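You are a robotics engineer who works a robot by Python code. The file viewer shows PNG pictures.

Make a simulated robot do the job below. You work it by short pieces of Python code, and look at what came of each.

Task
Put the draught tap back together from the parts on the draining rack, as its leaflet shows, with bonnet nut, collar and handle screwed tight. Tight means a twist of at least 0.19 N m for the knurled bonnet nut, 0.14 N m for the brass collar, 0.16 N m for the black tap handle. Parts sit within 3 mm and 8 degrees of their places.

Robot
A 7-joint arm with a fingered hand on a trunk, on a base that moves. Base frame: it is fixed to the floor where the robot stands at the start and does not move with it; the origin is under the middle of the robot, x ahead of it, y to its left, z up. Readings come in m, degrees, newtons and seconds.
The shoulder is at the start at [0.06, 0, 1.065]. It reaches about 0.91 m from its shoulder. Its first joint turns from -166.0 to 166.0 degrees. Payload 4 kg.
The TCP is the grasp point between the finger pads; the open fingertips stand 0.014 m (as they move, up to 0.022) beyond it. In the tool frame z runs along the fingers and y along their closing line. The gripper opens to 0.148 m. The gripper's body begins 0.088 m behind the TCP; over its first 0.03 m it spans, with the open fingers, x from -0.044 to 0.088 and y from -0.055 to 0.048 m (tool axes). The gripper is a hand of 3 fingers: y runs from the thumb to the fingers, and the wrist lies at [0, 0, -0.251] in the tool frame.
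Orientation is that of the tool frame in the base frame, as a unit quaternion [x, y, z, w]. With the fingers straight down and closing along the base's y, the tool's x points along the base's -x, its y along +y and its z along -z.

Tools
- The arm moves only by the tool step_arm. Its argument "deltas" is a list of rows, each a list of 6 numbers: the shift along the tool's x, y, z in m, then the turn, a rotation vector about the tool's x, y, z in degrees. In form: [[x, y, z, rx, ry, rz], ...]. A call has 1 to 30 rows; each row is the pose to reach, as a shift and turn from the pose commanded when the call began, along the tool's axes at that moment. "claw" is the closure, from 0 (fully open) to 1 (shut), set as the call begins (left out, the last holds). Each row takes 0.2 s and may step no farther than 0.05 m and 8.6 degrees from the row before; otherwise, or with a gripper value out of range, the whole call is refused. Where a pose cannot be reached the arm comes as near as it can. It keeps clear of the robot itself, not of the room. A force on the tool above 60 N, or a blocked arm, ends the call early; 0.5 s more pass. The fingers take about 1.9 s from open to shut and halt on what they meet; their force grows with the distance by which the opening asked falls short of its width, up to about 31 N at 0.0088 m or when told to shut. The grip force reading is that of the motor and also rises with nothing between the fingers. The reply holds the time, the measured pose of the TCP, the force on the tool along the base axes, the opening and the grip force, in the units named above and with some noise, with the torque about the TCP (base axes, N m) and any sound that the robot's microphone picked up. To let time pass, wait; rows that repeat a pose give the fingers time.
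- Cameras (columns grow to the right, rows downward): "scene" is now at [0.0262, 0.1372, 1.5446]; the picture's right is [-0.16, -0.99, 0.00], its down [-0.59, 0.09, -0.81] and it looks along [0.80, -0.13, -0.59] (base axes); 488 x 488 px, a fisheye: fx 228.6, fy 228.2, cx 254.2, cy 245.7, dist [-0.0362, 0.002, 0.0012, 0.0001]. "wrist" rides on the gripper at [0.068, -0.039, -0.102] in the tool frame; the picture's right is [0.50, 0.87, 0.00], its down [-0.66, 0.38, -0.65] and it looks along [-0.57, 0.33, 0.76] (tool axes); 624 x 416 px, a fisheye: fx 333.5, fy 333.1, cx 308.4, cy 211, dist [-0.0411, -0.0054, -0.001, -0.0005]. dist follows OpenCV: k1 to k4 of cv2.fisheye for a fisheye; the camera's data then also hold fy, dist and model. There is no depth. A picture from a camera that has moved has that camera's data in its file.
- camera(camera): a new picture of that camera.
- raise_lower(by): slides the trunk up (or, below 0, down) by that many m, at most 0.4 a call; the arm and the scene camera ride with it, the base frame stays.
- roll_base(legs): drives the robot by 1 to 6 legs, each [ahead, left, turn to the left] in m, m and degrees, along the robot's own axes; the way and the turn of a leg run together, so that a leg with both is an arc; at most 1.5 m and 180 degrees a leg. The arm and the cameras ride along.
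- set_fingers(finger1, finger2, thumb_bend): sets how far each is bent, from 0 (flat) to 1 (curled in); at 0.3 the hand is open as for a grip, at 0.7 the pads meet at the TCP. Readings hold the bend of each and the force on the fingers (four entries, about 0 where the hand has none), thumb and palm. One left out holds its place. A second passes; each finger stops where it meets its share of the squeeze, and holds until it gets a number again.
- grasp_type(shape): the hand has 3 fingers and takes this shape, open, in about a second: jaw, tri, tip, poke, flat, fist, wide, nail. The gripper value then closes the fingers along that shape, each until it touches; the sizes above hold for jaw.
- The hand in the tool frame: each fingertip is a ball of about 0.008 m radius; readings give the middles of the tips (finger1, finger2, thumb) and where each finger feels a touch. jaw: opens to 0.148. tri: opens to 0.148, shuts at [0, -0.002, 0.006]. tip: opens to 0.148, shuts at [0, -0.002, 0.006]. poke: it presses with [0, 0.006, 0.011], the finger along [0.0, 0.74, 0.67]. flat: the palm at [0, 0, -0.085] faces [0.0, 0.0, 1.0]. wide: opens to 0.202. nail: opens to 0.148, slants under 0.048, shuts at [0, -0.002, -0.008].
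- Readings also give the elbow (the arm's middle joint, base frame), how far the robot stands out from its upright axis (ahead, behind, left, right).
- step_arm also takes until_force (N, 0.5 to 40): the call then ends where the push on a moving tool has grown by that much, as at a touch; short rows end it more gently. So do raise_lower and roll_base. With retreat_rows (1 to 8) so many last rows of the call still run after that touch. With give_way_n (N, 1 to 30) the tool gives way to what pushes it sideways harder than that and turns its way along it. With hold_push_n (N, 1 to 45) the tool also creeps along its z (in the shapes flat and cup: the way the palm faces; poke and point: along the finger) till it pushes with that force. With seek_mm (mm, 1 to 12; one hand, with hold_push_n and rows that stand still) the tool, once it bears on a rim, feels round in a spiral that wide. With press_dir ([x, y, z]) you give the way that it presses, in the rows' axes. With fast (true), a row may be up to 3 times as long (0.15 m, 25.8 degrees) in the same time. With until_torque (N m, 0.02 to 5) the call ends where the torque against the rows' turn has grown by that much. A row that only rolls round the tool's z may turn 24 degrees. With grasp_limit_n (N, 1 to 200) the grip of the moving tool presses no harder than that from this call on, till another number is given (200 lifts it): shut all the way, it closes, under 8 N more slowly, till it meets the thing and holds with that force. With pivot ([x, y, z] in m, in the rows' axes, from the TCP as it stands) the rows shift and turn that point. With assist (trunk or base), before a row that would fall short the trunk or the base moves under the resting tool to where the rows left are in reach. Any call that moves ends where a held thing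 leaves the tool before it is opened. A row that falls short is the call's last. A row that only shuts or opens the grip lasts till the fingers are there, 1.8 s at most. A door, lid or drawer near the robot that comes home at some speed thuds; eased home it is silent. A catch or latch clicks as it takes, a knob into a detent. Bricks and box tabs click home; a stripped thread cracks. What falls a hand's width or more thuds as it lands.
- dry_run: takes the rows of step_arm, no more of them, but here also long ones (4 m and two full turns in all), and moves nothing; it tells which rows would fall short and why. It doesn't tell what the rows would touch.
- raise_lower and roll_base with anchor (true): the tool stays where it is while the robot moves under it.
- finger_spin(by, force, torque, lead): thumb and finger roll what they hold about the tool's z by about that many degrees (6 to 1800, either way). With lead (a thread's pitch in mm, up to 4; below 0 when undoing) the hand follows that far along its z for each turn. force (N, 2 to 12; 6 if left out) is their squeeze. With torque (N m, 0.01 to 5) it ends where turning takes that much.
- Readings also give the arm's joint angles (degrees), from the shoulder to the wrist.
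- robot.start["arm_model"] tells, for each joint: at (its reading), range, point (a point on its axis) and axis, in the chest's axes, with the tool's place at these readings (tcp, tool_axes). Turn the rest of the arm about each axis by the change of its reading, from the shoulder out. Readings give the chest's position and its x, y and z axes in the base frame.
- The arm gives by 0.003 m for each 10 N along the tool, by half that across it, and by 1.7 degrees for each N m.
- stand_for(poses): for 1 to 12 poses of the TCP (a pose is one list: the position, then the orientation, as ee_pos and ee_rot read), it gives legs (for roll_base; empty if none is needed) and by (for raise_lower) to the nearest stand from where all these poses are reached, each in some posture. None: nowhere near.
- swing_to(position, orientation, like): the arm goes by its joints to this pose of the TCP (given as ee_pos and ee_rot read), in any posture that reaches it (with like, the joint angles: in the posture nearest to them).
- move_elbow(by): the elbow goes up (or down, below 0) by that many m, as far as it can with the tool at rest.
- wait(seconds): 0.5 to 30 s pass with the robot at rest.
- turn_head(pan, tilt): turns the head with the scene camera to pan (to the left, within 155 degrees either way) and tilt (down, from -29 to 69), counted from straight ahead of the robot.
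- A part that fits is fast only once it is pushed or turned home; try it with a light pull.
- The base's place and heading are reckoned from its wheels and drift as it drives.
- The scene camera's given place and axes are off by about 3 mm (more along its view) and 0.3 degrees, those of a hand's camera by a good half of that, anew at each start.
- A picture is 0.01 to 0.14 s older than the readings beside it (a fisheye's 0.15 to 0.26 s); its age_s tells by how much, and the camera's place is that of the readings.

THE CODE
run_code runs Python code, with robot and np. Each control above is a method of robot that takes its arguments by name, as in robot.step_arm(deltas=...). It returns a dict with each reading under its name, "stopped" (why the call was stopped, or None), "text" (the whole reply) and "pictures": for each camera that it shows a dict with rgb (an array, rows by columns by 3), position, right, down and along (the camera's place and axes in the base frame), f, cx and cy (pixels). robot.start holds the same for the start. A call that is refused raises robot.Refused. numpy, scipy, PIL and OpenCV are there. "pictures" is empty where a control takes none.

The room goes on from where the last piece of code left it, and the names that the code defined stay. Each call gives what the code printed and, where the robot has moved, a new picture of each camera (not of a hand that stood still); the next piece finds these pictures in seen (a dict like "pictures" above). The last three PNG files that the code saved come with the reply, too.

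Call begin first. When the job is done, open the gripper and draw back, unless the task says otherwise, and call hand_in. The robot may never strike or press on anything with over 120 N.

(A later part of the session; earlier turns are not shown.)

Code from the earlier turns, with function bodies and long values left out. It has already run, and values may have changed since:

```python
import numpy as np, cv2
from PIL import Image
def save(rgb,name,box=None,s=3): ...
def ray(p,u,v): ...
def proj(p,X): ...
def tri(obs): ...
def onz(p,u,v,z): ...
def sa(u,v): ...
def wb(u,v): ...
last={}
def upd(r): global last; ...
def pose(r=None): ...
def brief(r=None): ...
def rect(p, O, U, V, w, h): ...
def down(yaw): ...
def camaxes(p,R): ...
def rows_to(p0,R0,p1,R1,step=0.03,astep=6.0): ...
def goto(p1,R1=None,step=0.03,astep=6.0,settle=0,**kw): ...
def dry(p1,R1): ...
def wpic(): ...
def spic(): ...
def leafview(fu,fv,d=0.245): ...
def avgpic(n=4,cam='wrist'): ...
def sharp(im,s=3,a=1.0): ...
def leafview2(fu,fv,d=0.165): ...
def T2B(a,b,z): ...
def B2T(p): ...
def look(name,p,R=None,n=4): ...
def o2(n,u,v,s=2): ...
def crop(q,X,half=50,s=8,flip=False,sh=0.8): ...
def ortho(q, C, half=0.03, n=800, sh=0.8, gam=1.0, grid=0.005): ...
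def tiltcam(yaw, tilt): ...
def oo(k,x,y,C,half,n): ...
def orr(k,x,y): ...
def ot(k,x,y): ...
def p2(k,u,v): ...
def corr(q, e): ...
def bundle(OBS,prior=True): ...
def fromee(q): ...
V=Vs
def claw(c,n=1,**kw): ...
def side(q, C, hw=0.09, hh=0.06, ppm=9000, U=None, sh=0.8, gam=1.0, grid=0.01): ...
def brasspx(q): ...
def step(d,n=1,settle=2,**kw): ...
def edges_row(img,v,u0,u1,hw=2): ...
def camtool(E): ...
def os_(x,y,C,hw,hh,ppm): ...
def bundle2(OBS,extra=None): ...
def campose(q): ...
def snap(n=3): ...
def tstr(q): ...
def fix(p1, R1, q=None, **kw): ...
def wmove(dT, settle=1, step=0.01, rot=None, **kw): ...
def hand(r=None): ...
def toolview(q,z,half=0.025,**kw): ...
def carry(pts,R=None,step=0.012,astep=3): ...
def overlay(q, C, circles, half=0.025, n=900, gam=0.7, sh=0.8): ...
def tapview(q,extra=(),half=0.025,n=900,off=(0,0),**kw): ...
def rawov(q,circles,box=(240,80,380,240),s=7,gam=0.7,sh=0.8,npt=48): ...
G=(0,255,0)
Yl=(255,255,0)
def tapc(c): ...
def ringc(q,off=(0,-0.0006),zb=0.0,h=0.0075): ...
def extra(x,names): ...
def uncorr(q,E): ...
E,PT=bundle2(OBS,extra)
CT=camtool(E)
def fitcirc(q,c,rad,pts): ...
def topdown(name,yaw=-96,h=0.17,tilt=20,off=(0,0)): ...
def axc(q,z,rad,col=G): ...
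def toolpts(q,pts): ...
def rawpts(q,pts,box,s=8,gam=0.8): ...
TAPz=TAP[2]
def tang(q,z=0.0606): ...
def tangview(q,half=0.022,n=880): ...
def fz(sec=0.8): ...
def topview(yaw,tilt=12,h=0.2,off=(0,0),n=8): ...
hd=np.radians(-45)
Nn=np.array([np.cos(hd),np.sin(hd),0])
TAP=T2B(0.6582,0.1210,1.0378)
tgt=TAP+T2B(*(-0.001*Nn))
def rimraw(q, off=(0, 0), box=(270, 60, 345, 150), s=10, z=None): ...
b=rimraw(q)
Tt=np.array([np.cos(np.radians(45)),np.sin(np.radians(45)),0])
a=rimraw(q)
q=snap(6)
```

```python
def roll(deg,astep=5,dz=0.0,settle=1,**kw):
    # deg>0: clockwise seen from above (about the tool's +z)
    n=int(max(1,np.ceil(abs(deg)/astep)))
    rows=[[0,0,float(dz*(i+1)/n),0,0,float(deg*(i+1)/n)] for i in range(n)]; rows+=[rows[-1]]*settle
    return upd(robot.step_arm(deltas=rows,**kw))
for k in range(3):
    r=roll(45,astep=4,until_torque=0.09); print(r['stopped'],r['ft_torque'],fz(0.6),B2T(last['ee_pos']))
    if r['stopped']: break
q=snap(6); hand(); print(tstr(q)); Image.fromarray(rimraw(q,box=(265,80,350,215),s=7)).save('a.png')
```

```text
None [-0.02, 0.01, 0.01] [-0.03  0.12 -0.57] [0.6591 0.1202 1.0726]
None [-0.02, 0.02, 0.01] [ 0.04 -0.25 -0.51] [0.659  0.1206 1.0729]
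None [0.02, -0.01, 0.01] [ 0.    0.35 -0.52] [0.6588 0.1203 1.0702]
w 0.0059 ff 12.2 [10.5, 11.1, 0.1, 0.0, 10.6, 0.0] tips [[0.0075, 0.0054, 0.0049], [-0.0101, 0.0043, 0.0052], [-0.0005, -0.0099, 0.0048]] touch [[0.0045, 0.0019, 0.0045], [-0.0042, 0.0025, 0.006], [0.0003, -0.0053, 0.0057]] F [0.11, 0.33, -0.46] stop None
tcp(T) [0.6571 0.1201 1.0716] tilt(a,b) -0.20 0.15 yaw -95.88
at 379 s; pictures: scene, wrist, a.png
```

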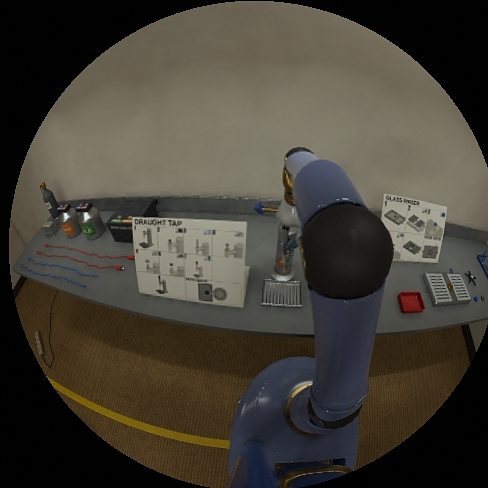

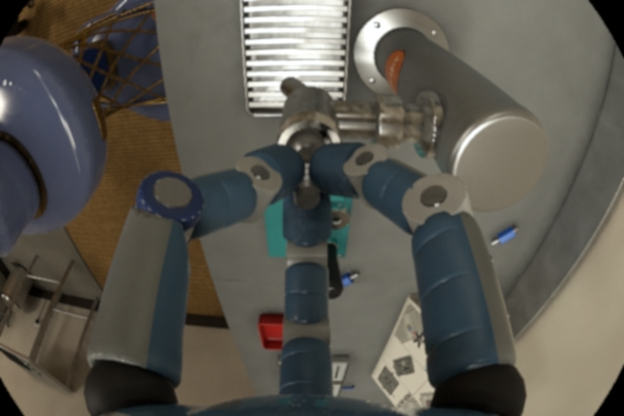

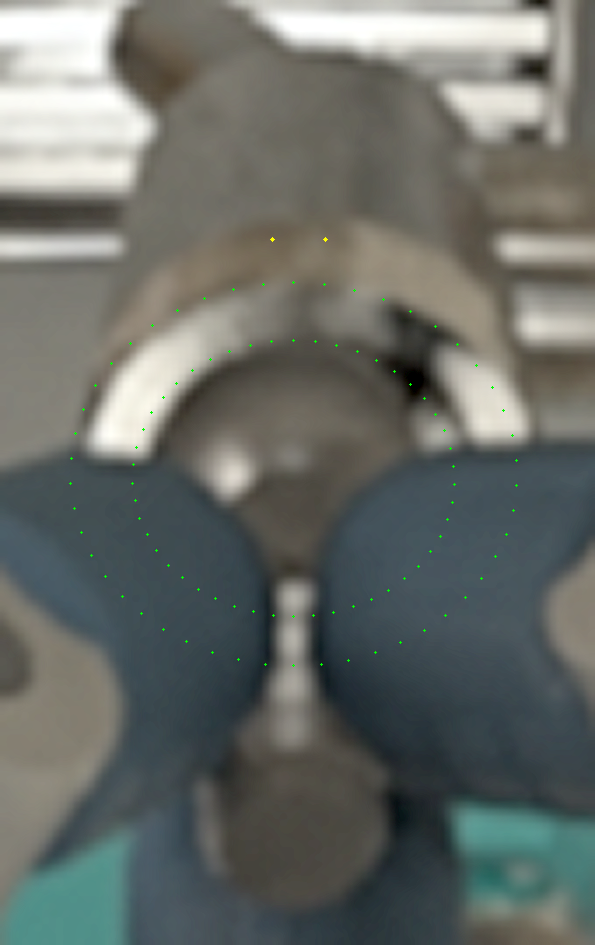

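```python
wmove([0.0005,0,0.03],step=0.003); wmove([0,0,0.025],step=0.008)
q=snap(6); hand(); b=overlay(q,TAP,[(TAP,0.011,G)],0.016,800,gam=0.7)
qa=topview(-96,14,0.195)
Image.fromarray(np.hstack([overlay(qa,TAP,[(TAP,0.011,G)],0.016,800,gam=1.0),b])).save('a.png')
```

```text
w 0.0064 ff 11.9 [10.4, 10.9, 0.0, 0.0, 10.8, 0.1] tips [[0.0088, 0.0054, 0.0062], [-0.0101, 0.0043, 0.0052], [-0.0005, -0.0099, 0.0048]] touch [[0.0043, 0.0017, 0.0054], [-0.0039, 0.0021, 0.0047], [-0.0001, -0.0036, 0.005]] F [-0.24, 0.0, -0.38] stop None
tang at [0.6579 0.0844 1.0557]
at 386 s; pictures: scene, wrist, a.png
```

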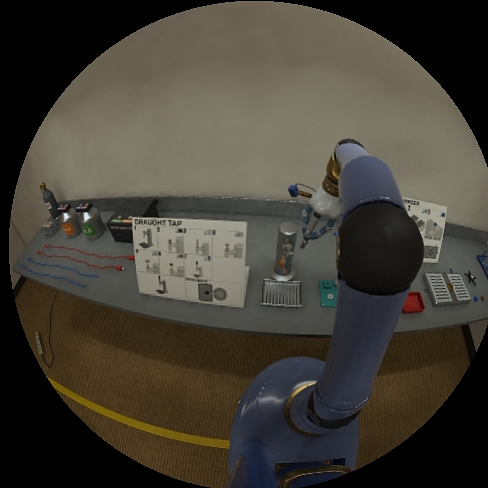

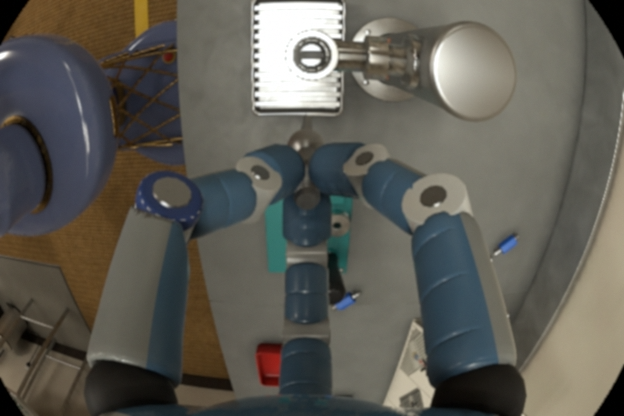

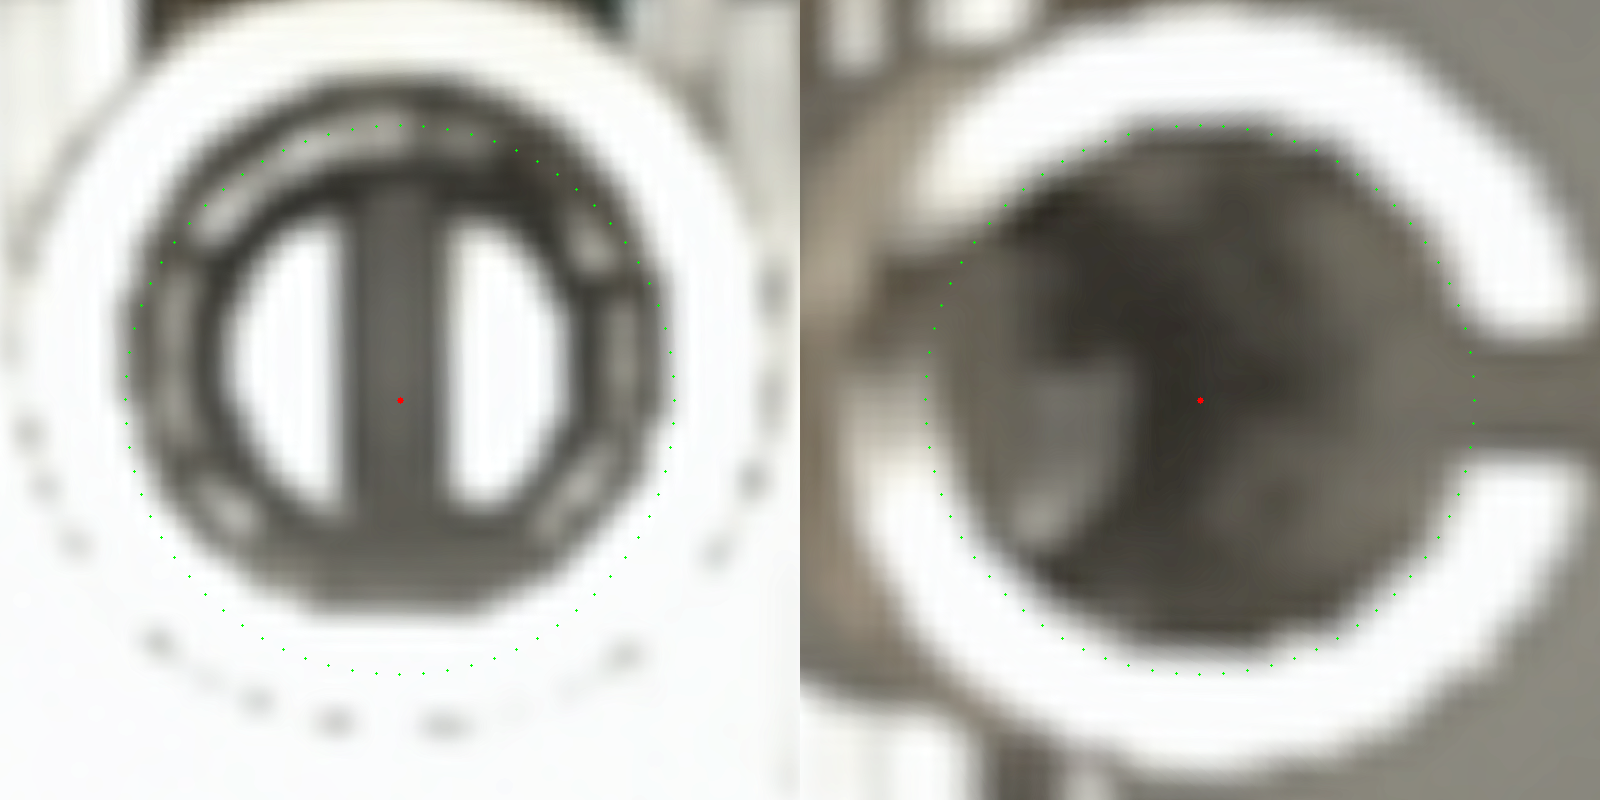

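```python
carry([T2B(0.658,0.10,1.135)],down(-90),astep=3)
ok=carry([np.r_[TAP[:2],1.13]],down(-3),step=0.012,astep=5); hand()
fix(np.r_[TAP[:2],1.125],down(-3))
q=snap(8); print(tstr(q)); a=rimraw(q)
wmove([0,0,-0.022],step=0.004,until_force=2.5); hand()
q=snap(8); print(tstr(q)); b=rimraw(q)
Image.fromarray(np.hstack([a,b])).save('a.png')
```

```text
w 0.0064 ff 12.1 [10.9, 11.3, 0.0, 0.0, 11.0, 0.0] tips [[0.0081, 0.0056, 0.0049], [-0.0101, 0.0043, 0.0052], [-0.0005, -0.0099, 0.0048]] touch [[0.0037, 0.0023, 0.0042], [-0.0034, 0.0023, 0.0048], [0.0, -0.005, 0.0056]] F [-0.2, -0.6, -0.1] stop None
tcp(T) [0.6596 0.1204 1.1254] tilt(a,b) 0.10 0.01 yaw -3.08
w 0.0057 ff 12.2 [10.9, 11.3, 0.0, 0.0, 11.1, 0.1] tips [[0.0081, 0.0056, 0.0049], [-0.0101, 0.0043, 0.0052], [-0.0005, -0.0099, 0.0048]] touch [[0.0041, 0.0037, 0.005], [-0.0034, 0.0034, 0.0048], [0.0004, -0.0038, 0.0048]] F [-0.3, 0.4, -0.3] stop None
tcp(T) [0.6583 0.1222 1.1041] tilt(a,b) 0.12 0.02 yaw -3.09
at 396 s; pictures: scene, wrist, a.png
```

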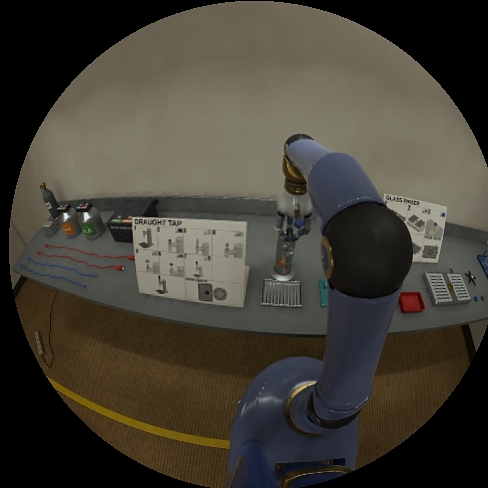

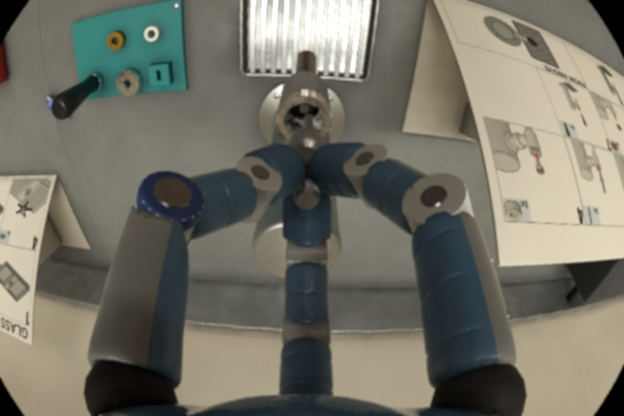

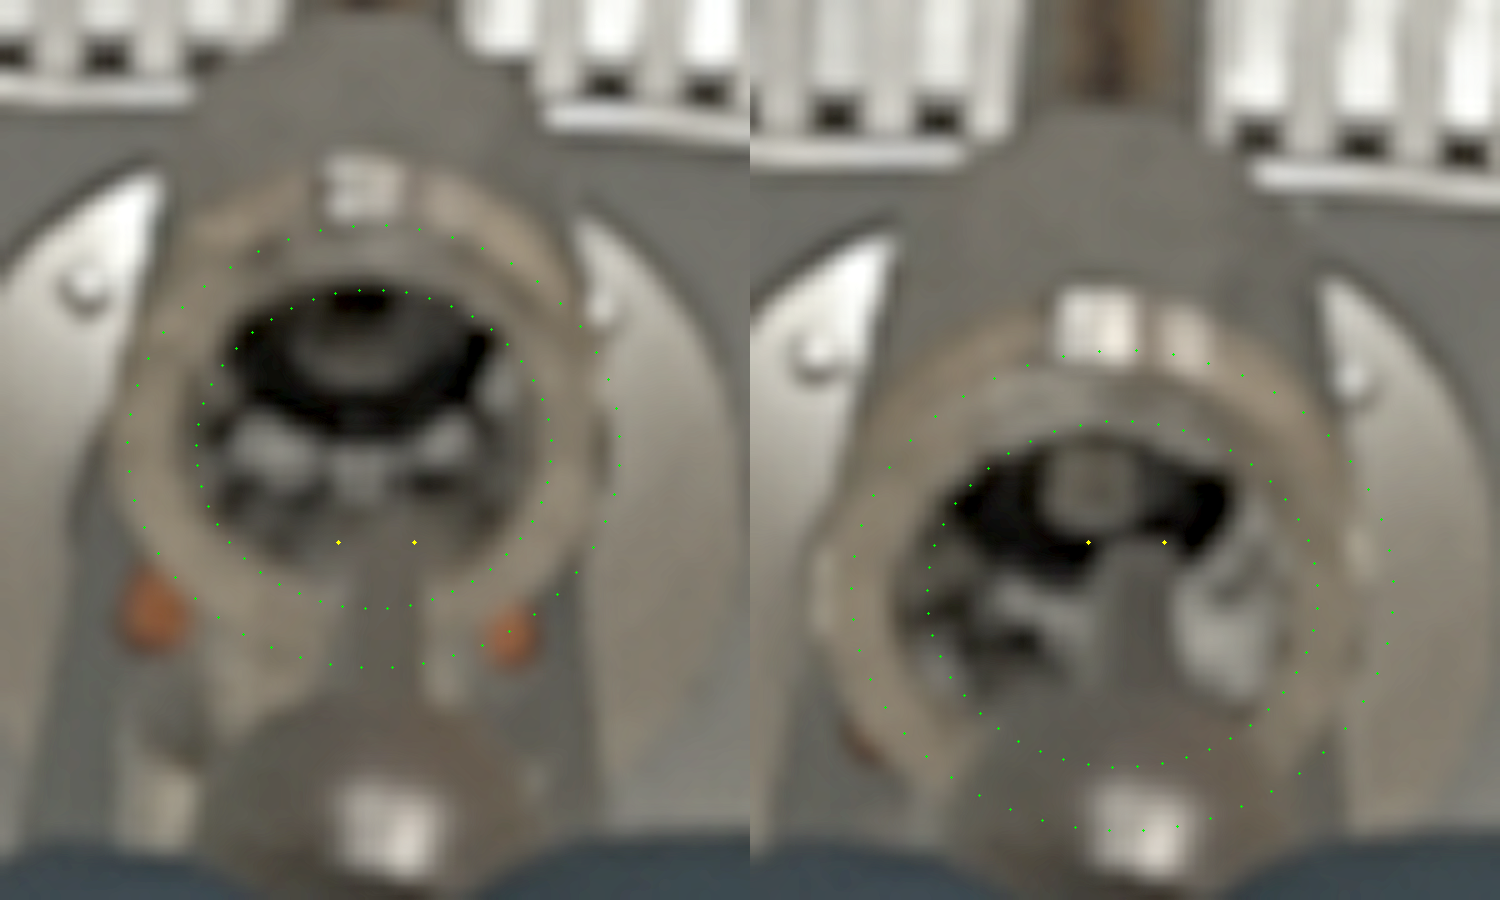

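```python
wmove([0.0002,-0.0021,-0.008],step=0.002,until_force=2.5)
q=snap(8); print(tstr(q)); a=rimraw(q,box=(270,75,345,165))
wmove([0,0,-0.020],step=0.002,until_force=2.5); print(last['stopped'],fz())
q=snap(8); print(tstr(q)); b=rimraw(q,box=(270,75,345,165))
Image.fromarray(np.hstack([a,b])).save('a.png')
```

```text
tcp(T) [0.6591 0.1196 1.0951] tilt(a,b) 0.12 0.00 yaw -3.14
None [-0.03 -0.31 -0.51]
tcp(T) [0.6575 0.1194 1.0759] tilt(a,b) 0.09 0.11 yaw -3.11
at 403 s; pictures: scene, wrist, a.png
```

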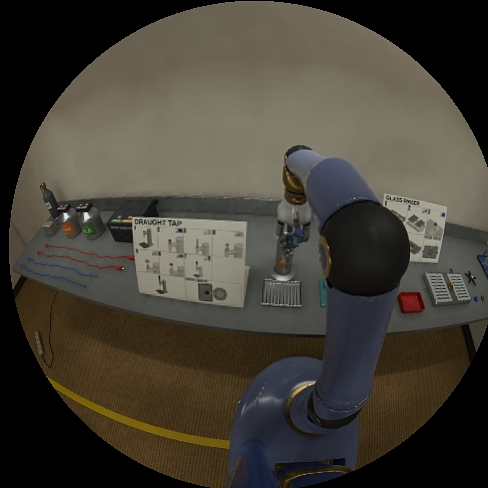

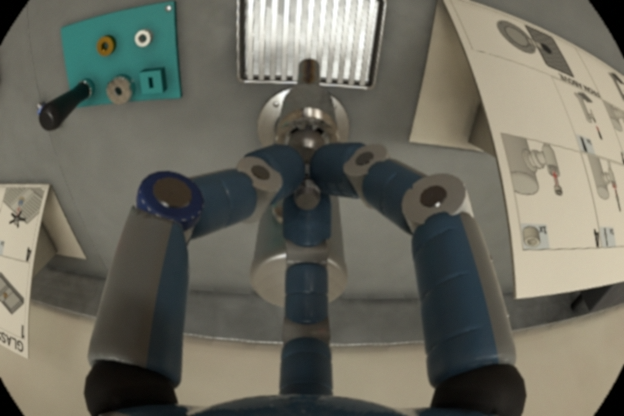

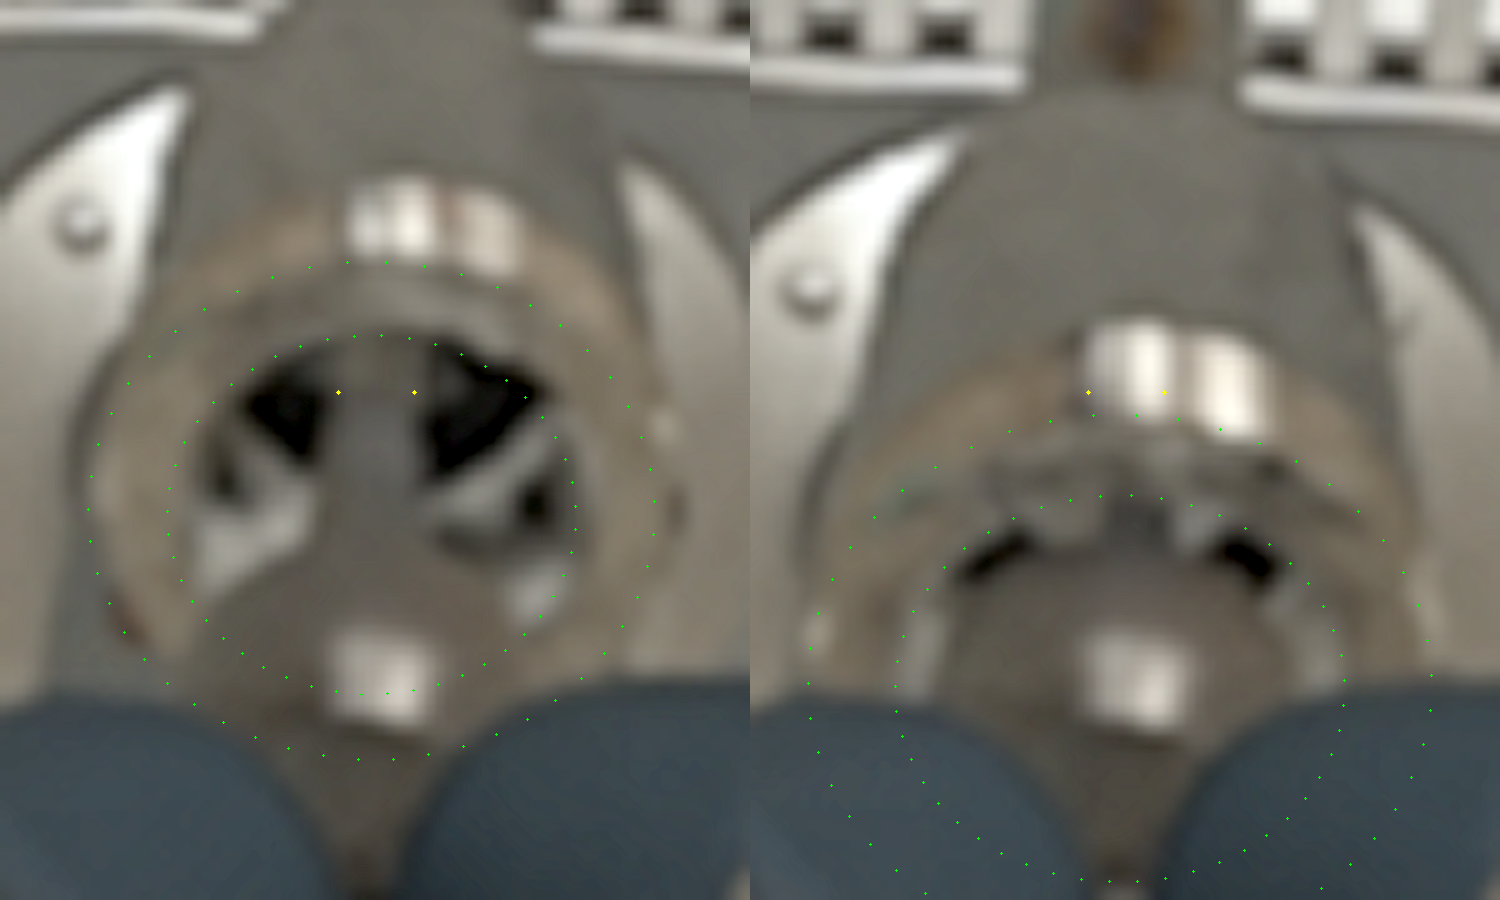

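```python
for k in range(12):
    r=wmove([0,0,-0.002],step=0.0007,until_force=2.5); f=fz(0.6); print(last['ee_pos'][2],f,r['stopped'])
    if f[2]>1.2: break
q=snap(6); hand(); print(tstr(q)); Image.fromarray(rimraw(q,box=(265,90,350,225),s=7)).save('a.png')
```

```text
1.0728 [-0.17  0.18 -0.36] None
1.0695 [ 0.6   0.32 -0.53] None
1.07 [-0.05 -0.34  1.29] None
w 0.0062 ff 12.2 [11.2, 11.3, 0.1, 0.0, 11.4, 0.0] tips [[0.0074, 0.0045, 0.0063], [-0.0101, 0.0043, 0.0052], [-0.0005, -0.0099, 0.0048]] touch [[0.0041, 0.0027, 0.005], [-0.0033, 0.0026, 0.0053], [-0.0001, -0.0035, 0.0047]] F [-0.33, 0.3, 1.03] stop None
tcp(T) [0.6579 0.1194 1.0702] tilt(a,b) 0.07 -0.01 yaw -3.12
at 409 s; pictures: scene, wrist, a.png
```

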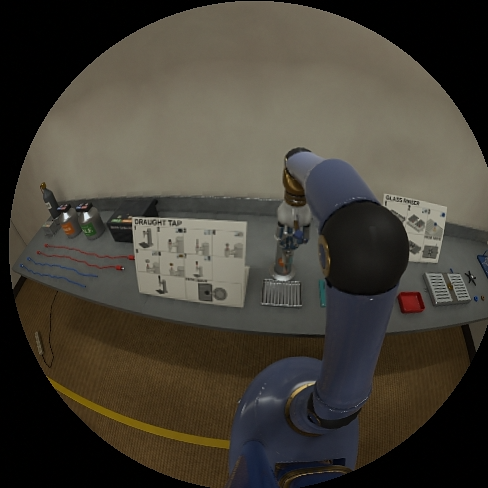

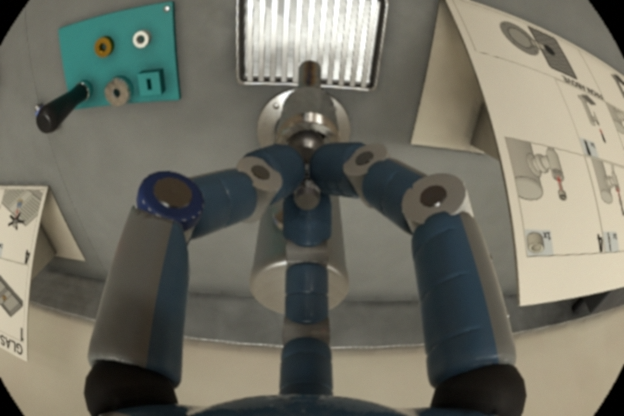

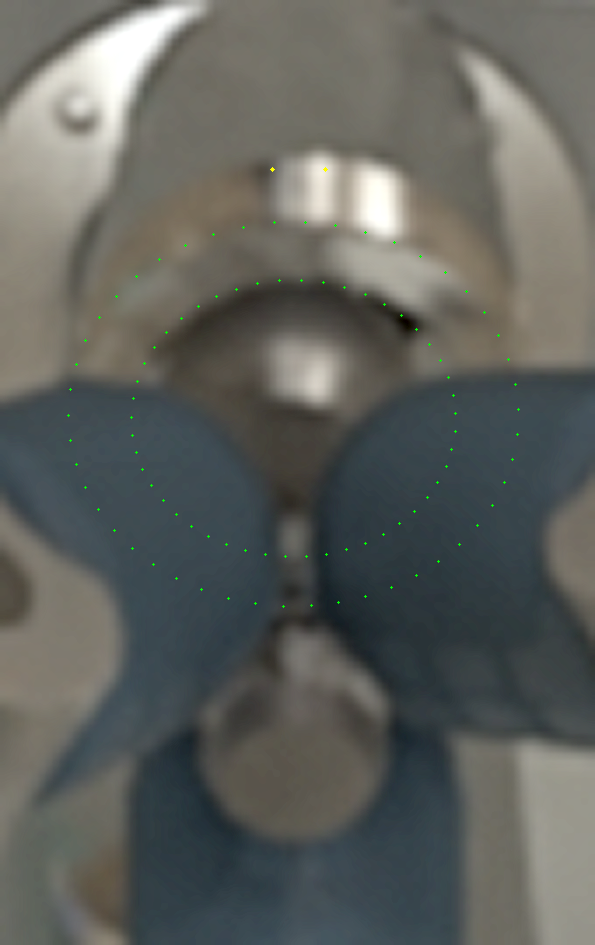

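```python
def probe(cands,up=0.002,dn=0.0045,thr=1.0):
    cur=np.zeros(3)
    for c in cands:
        c=np.array(c,float); d=c-cur; cur=c
        wmove([0,0,up],step=0.001,settle=0)
        wmove([d[0]/1000,d[1]/1000,0],rot=[0,0,d[2]],step=0.0005)
        r=wmove([0,0,-dn],step=0.0006,until_force=2.2); f=fz(0.6); print(c,last['ee_pos'][2],f,r['stopped'] is not None)
        if f[2]<0.2 and not r['stopped']: return c
    return None
c=probe([(0.9,0.3,0),(1.6,0.3,0),(0.9,0.3,5),(0.9,1.2,2),(0.9,-0.7,2),(-0.7,0.3,2)])
print(c)
q=snap(6); hand(); print(tstr(q)); Image.fromarray(rimraw(q,box=(265,90,350,225),s=7)).save('a.png')
```

```text
[0.9 0.3 0. ] 1.0698 [ 0.01 -0.03  1.1 ] True
[1.6 0.3 0. ] 1.0688 [-0.1   0.26  0.98] True
[0.9 0.3 5. ] 1.0706 [ 0.05  0.22 -0.67] True
[0.9 1.2 2. ] 1.0708 [-0.26  0.25  1.13] True
[ 0.9 -0.7  2. ] 1.07 [-0.24 -0.13  0.64] True
[-0.7  0.3  2. ] 1.0698 [-0.19  0.24  0.15] True
None
w 0.0065 ff 11.9 [11.5, 11.1, 0.0, 0.0, 11.3, 0.1] tips [[0.0081, 0.0054, 0.0056], [-0.0095, 0.0045, 0.0052], [-0.0006, -0.0104, 0.0049]] touch [[0.0041, 0.0016, 0.005], [-0.0047, 0.0023, 0.0049], [0.0, -0.0054, 0.0049]] F [-0.5, 0.2, 0.55] stop None
tcp(T) [0.6566 0.1208 1.0692] tilt(a,b) -0.36 -0.05 yaw -0.78
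at 437 s; pictures: scene, wrist, a.png
```

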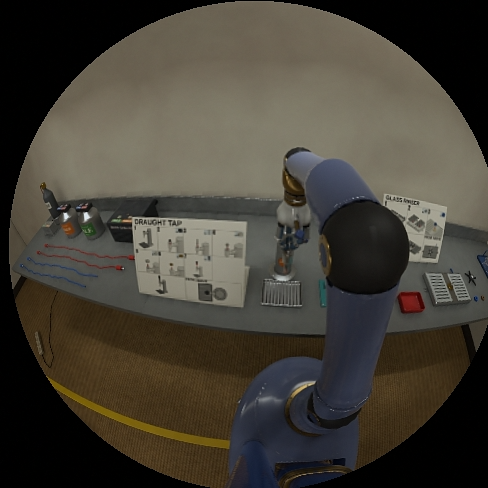

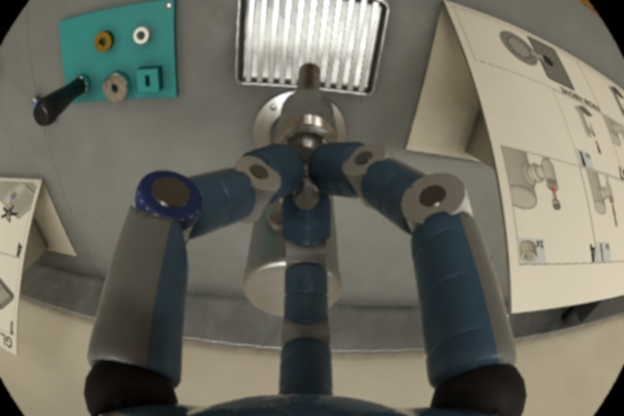

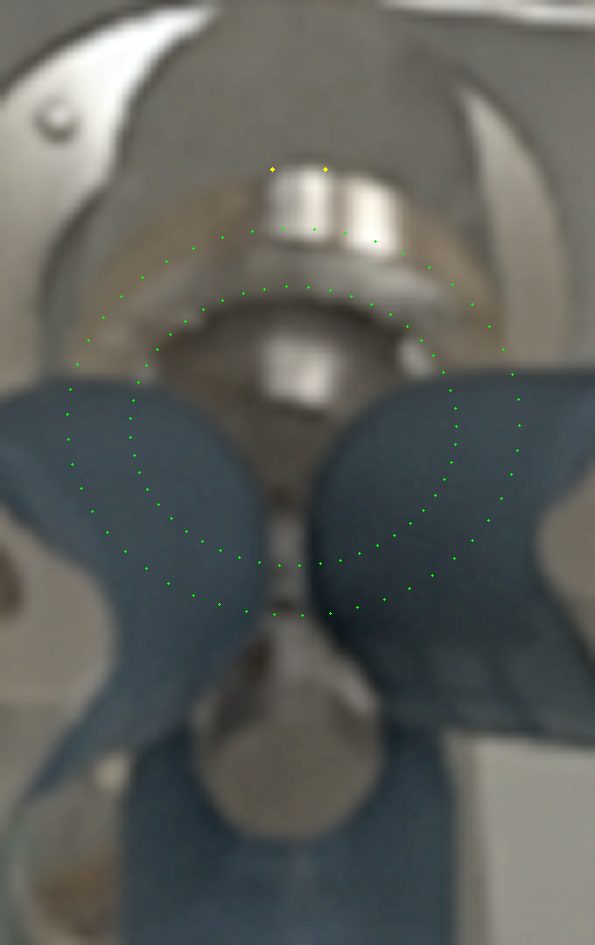

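```python
wmove([0.0008,0,0.03],step=0.003); wmove([0,0,0.025],step=0.008)
carry([T2B(0.69,0.0,1.125)],down(-3))
q=snap(16); hand(); print(tstr(q)); QL=q
g=q['rgb'].astype(float).sum(2)/3
def cross(row,lvl):
    i=np.where(row<lvl)[0]
    if len(i)==0: return None
    a,b=i[0],i[-1]
    return a-(lvl-row[a])/(row[a-1]-row[a]), b+(lvl-row[b])/(row[b+1]-row[b])
for v in range(110,143,2):
    row=g[v,280:335]; bg=np.median(np.r_[row[:3],row[-3:]]); 
    lvl=(bg+np.percentile(row[row<bg-5],40))/2 if (row<bg-5).sum()>2 else 0
    c=cross(row,lvl)
    if c: 
        c=np.array(c)+280; print(v,np.round(c,2),round(c.mean(),2),round(c[1]-c[0],2),round(bg),round(lvl))
print([(z,np.round(proj(CT,np.array([0,0,z])),2)) for z in (-0.0063,0.0347,0.0606)])
Image.fromarray(rawpts(q,tang(q)[:2],(270,100,345,215),s=9)).save('a.png')
```

```text
w 0.0063 ff 11.5 [11.1, 10.7, 0.0, 0.1, 10.6, 0.1] tips [[0.0081, 0.0054, 0.0056], [-0.0095, 0.0045, 0.0052], [-0.0006, -0.0104, 0.0049]] touch [[0.004, 0.002, 0.0044], [-0.0045, 0.0024, 0.0054], [0.0006, -0.0051, 0.0044]] F [0.32, 0.33, -0.53] stop None
tcp(T) [0.6899 0.0001 1.1218] tilt(a,b) 0.47 -0.15 yaw -3.32
Traceback (most recent call last):
  File "code66", line 14, in <module>
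    c=cross(row,lvl)
  File "code66", line 10, in cross
    return a-(lvl-row[a])/(row[a-1]-row[a]), b+(lvl-row[b])/(row[b+1]-row[b])
                                                             ~~~^^^^^
IndexError: index 55 is out of bounds for axis 0 with size 55
at 445 s; pictures: scene, wrist
```

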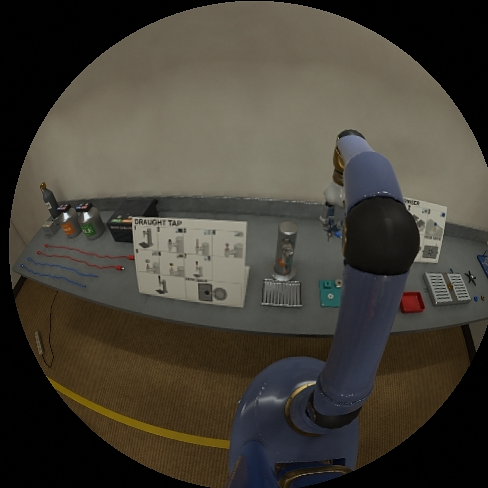

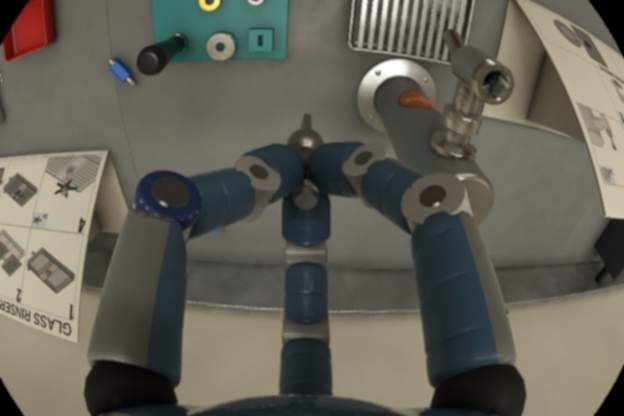

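```python
def tangedges(q):
    g=q['rgb'].astype(float).sum(2)/3
    for v in list(range(112,130,1))+[132,135,138,140]:
        row=g[v,283:330]; bg=np.median(np.r_[row[:3],row[-3:]])
        dark=row[row<bg-6]
        if len(dark)<3: continue
        lvl=(bg+np.percentile(dark,40))/2
        try: c=np.array(cross(row,lvl))+283
        except Exception: continue
        print(v,np.round(c,2),round(c.mean(),2),round(c[1]-c[0],2),round(bg),round(lvl))
tangedges(QL); print(); tangedges(V['l5'])
print([(z,np.round(proj(CT,np.array([0,0,z])),2)) for z in (-0.0063,0.0347,0.0606)])
Image.fromarray(np.hstack([rawpts(x,tang(x)[:2],(270,100,345,215),s=9) for x in (QL,corr(V['l5'],E))])).save('a.png')
```

```text
114 [303.2  310.35] 306.77 7.15 103 92
115 [303.16 310.57] 306.87 7.41 103 86
116 [303.07 310.73] 306.9 7.66 104 84
117 [302.8  310.82] 306.81 8.02 104 84
118 [302.64 310.78] 306.71 8.14 104 83
119 [302.46 310.81] 306.63 8.35 104 83
120 [302.33 310.8 ] 306.56 8.47 104 83
121 [302.18 310.85] 306.51 8.67 104 83
122 [301.86 310.93] 306.39 9.07 105 84
123 [301.56 311.02] 306.29 9.46 105 84
124 [301.23 311.15] 306.19 9.92 106 85
125 [300.93 311.26] 306.1 10.33 106 85
126 [300.76 311.3 ] 306.03 10.54 106 85
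127 [300.48 311.36] 305.92 10.88 106 85
128 [299.75 311.68] 305.72 11.93 107 85
129 [298.45 312.45] 305.45 14.0 107 84
132 [293.42 316.54] 304.98 23.12 108 83
135 [290.35 319.48] 304.92 29.13 109 84
138 [288.44 321.49] 304.96 33.05 110 86
140 [287.44 322.39] 304.92 34.95 111 86

114 [303.47 310.6 ] 307.04 7.13 101 89
115 [303.53 310.65] 307.09 7.12 101 83
116 [303.47 310.74] 307.1 7.27 102 81
117 [303.37 310.82] 307.09 7.45 102 82
118 [303.16 310.87] 307.02 7.72 103 82
119 [302.88 310.83] 306.85 7.96 103 81
120 [302.65 310.85] 306.75 8.21 103 81
121 [302.53 310.88] 306.71 8.35 104 81
122 [302.39 310.87] 306.63 8.48 104 81
123 [302.23 310.93] 306.58 8.7 104 81
124 [302.17 310.99] 306.58 8.82 104 81
125 [302.05 311.03] 306.54 8.99 104 81
126 [301.91 311.08] 306.49 9.18 105 81
127 [301.66 311.21] 306.43 9.55 105 82
128 [301.22 311.56] 306.39 10.34 105 82
129 [299.69 312.76] 306.22 13.07 105 83
132 [294.4  317.48] 305.94 23.08 106 82
135 [291.03 320.35] 305.69 29.32 107 84
138 [289.18 322.24] 305.71 33.06 108 85
140 [288.13 323.28] 305.71 35.15 108 85
[(-0.0063, array([305.94, 202.85])), (0.0347, array([306.45, 147.53])), (0.0606, array([306.69, 123.74]))]
at 445 s; pictures: a.png
```

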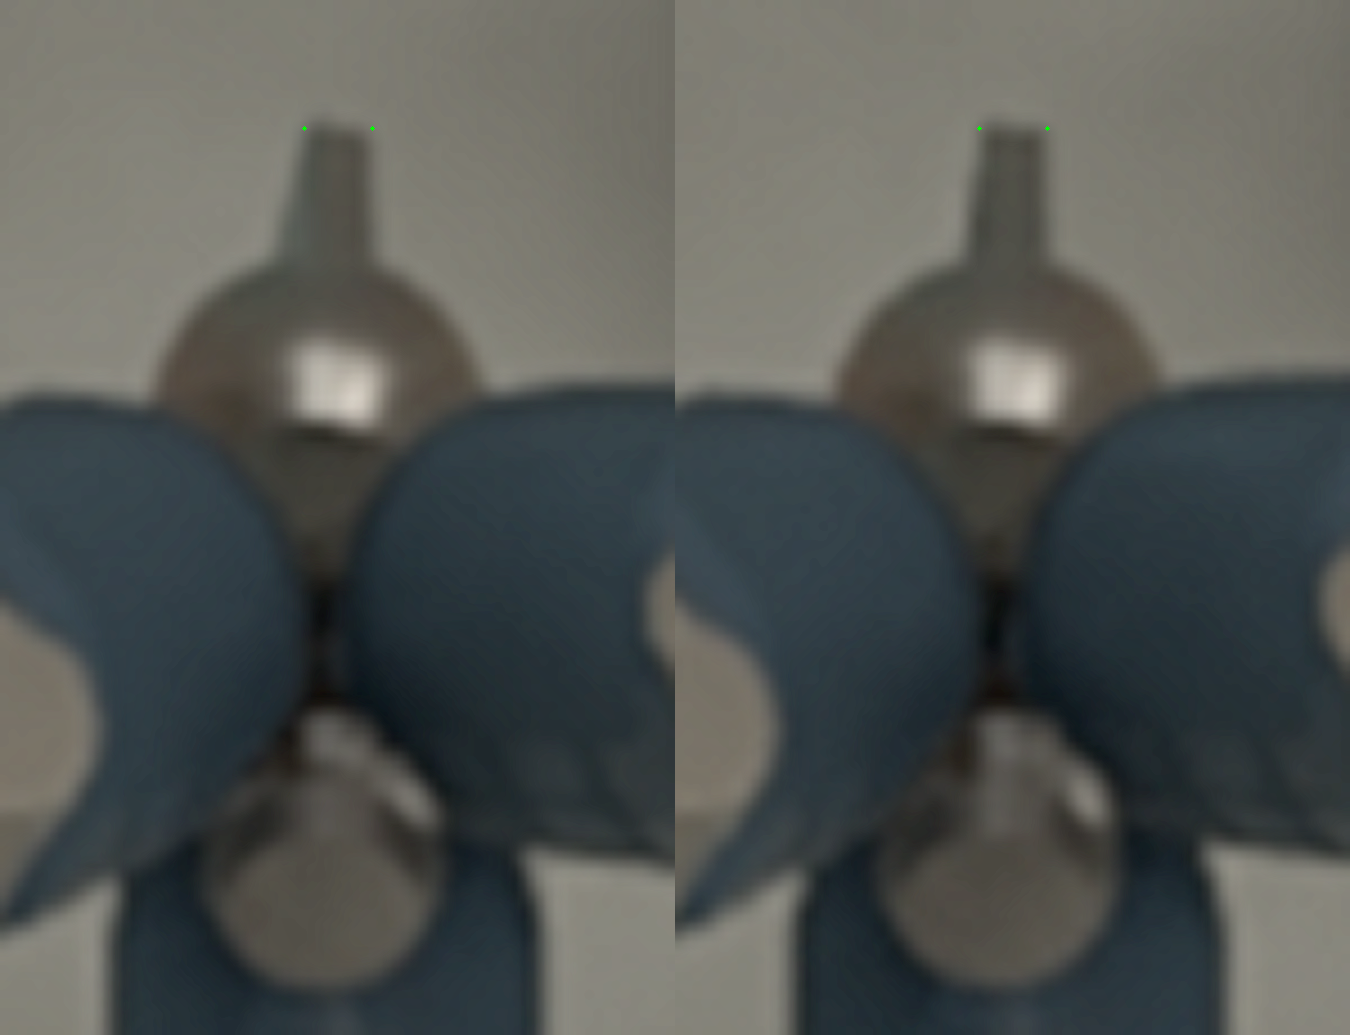

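```python
tgt=TAP+T2B(0.0002,0.0008,0)
carry([np.r_[tgt[:2],1.125]],down(4.5),step=0.012,astep=4)
fix(np.r_[tgt[:2],1.12],down(4.5))
wmove([0,0,-0.02],step=0.004,until_force=2.5)
q=snap(8); print(tstr(q)); a=rimraw(q,box=(270,70,345,160))
Image.fromarray(a).save('a.png')
```

```text
tcp(T) [0.6559 0.1223 1.0991] tilt(a,b) -0.15 0.20 yaw 4.64
at 451 s; pictures: scene, wrist, a.png
```

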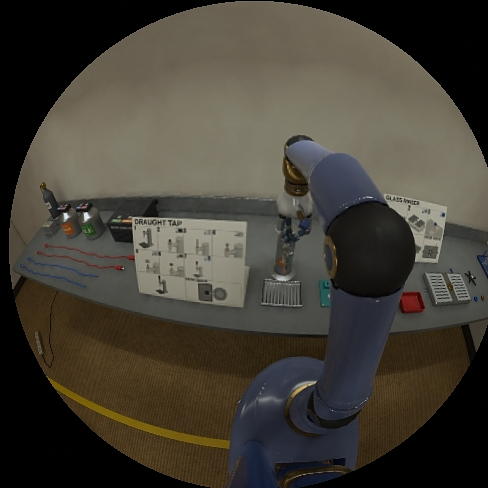

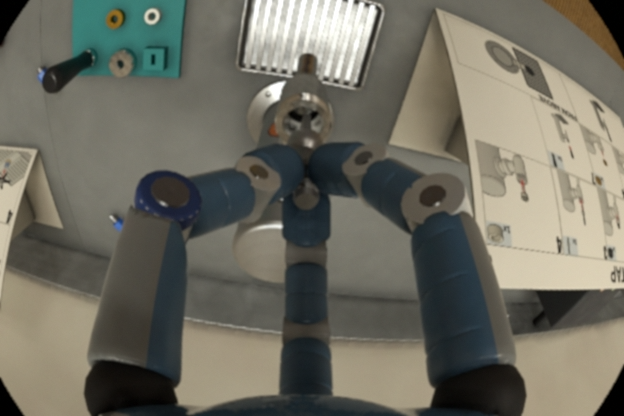

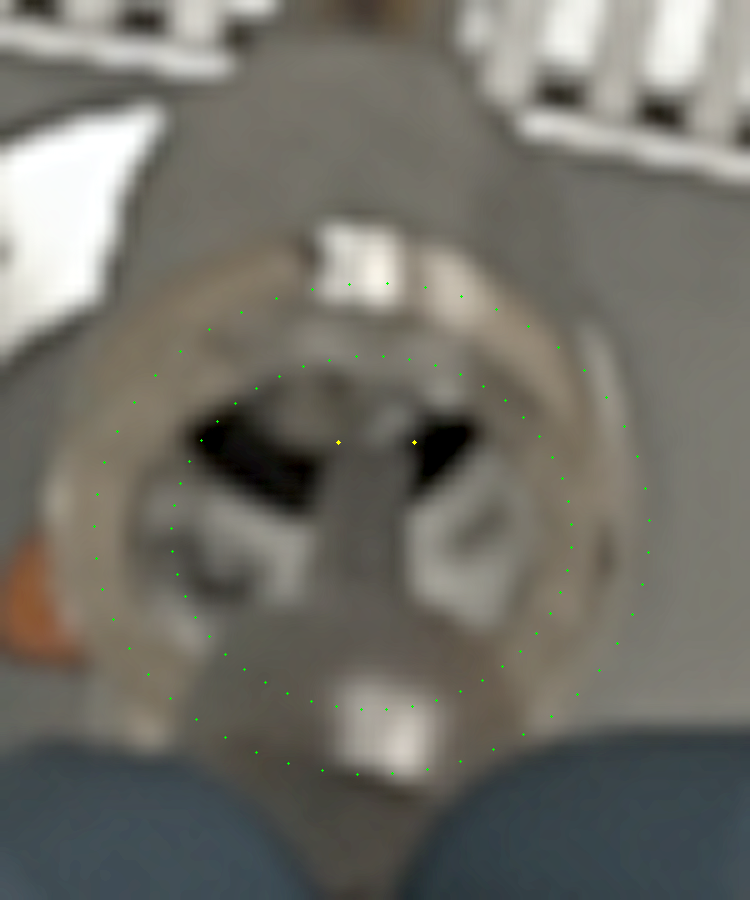

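```python
wmove([0.0014,-0.0009,-0.012],step=0.002,until_force=2.5)
q=snap(8); print(tstr(q)); a=rimraw(q,box=(270,75,345,165))
wmove([0,0,-0.012],step=0.002,until_force=2.5)
q=snap(8); print(tstr(q)); b=rimraw(q,box=(270,75,345,165))
Image.fromarray(np.hstack([a,b])).save('a.png')
r=wmove([0,0,-0.010],step=0.0007,until_force=2.5); f=fz(0.6); print(last['ee_pos'][2],f,r['stopped'])
```

```text
tcp(T) [0.6587 0.1217 1.0883] tilt(a,b) -0.05 0.23 yaw 4.65
tcp(T) [0.6584 0.121  1.0754] tilt(a,b) -0.14 0.16 yaw 4.72
1.0664 [ 0.28 -0.16 -0.77] None
at 460 s; pictures: scene, wrist, a.png
```

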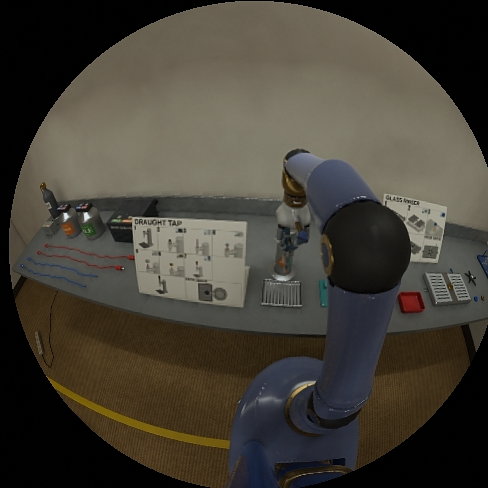

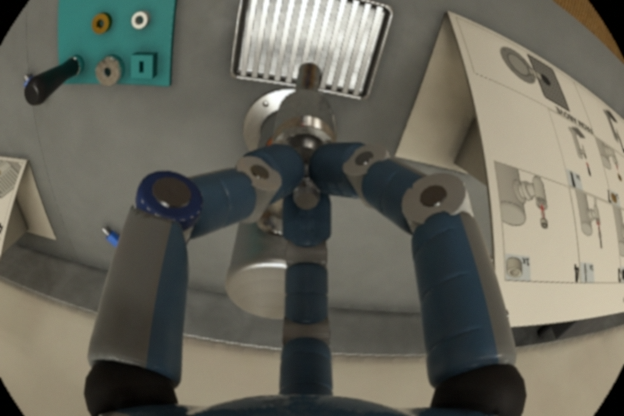

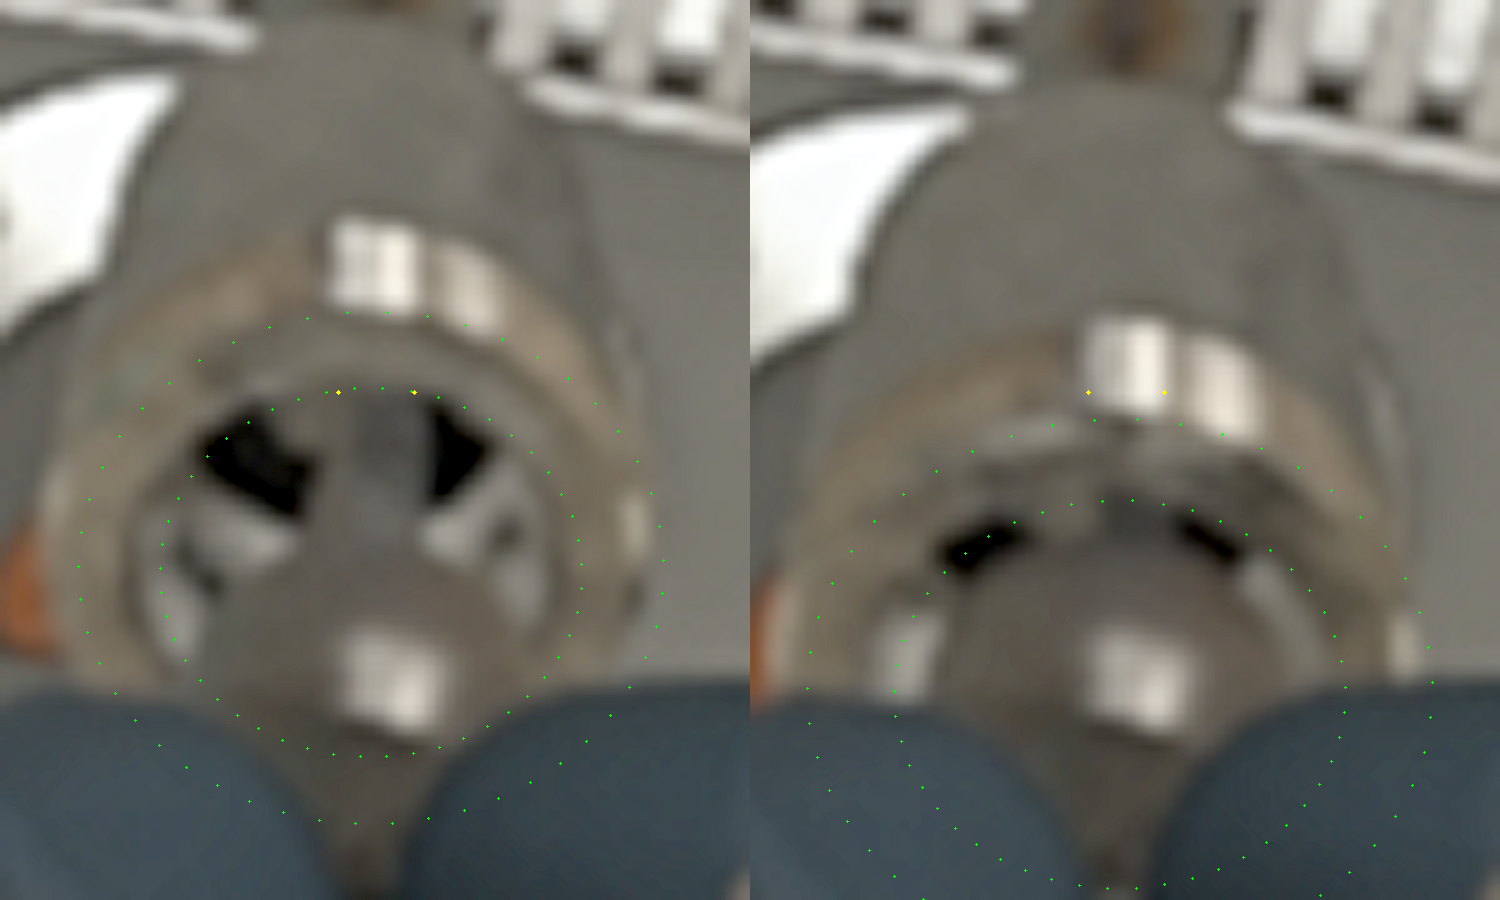

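```python
wmove([0.0001,-0.0007,-0.003],step=0.0007,until_force=3)
for k in range(8):
    r=wmove([0,0,-0.002],step=0.0007,until_force=3.5); f=fz(0.6); print(last['ee_pos'][2],f,r['stopped'],[l for l in r['text'].split('\n') if 'sound' in l or 'micro' in l])
    if f[2]>1.5: break
q=snap(6); hand(); print(tstr(q)); Image.fromarray(rimraw(q,box=(265,90,350,225),s=7)).save('a.png')
```

```text
1.0611 [-0.28 -0.25 -0.83] None []
1.0588 [ 0.55 -0.   -0.52] None []
1.0578 [ 0.26 -0.08  1.26] None []
1.0578 [ 0.6  -0.13  1.2 ] stopped in row 4: the force on the tool changed by as much as was asked; the commanded pose now lies on the row's line, as far along as the tool got []
1.0575 [ 0.34 -0.4   3.09] None []
w 0.0068 ff 11.8 [11.3, 11.9, 0.0, 0.0, 11.9, 0.0] tips [[0.0081, 0.0054, 0.0056], [-0.0095, 0.0045, 0.0052], [-0.0006, -0.0104, 0.0049]] touch [[0.0043, 0.0028, 0.0048], [-0.0034, 0.0023, 0.0048], [0.0006, -0.0057, 0.0046]] F [-0.01, -0.3, 2.89] stop None
tcp(T) [0.6587 0.1216 1.0566] tilt(a,b) -0.10 0.10 yaw 4.67
at 472 s; pictures: scene, wrist, a.png
```

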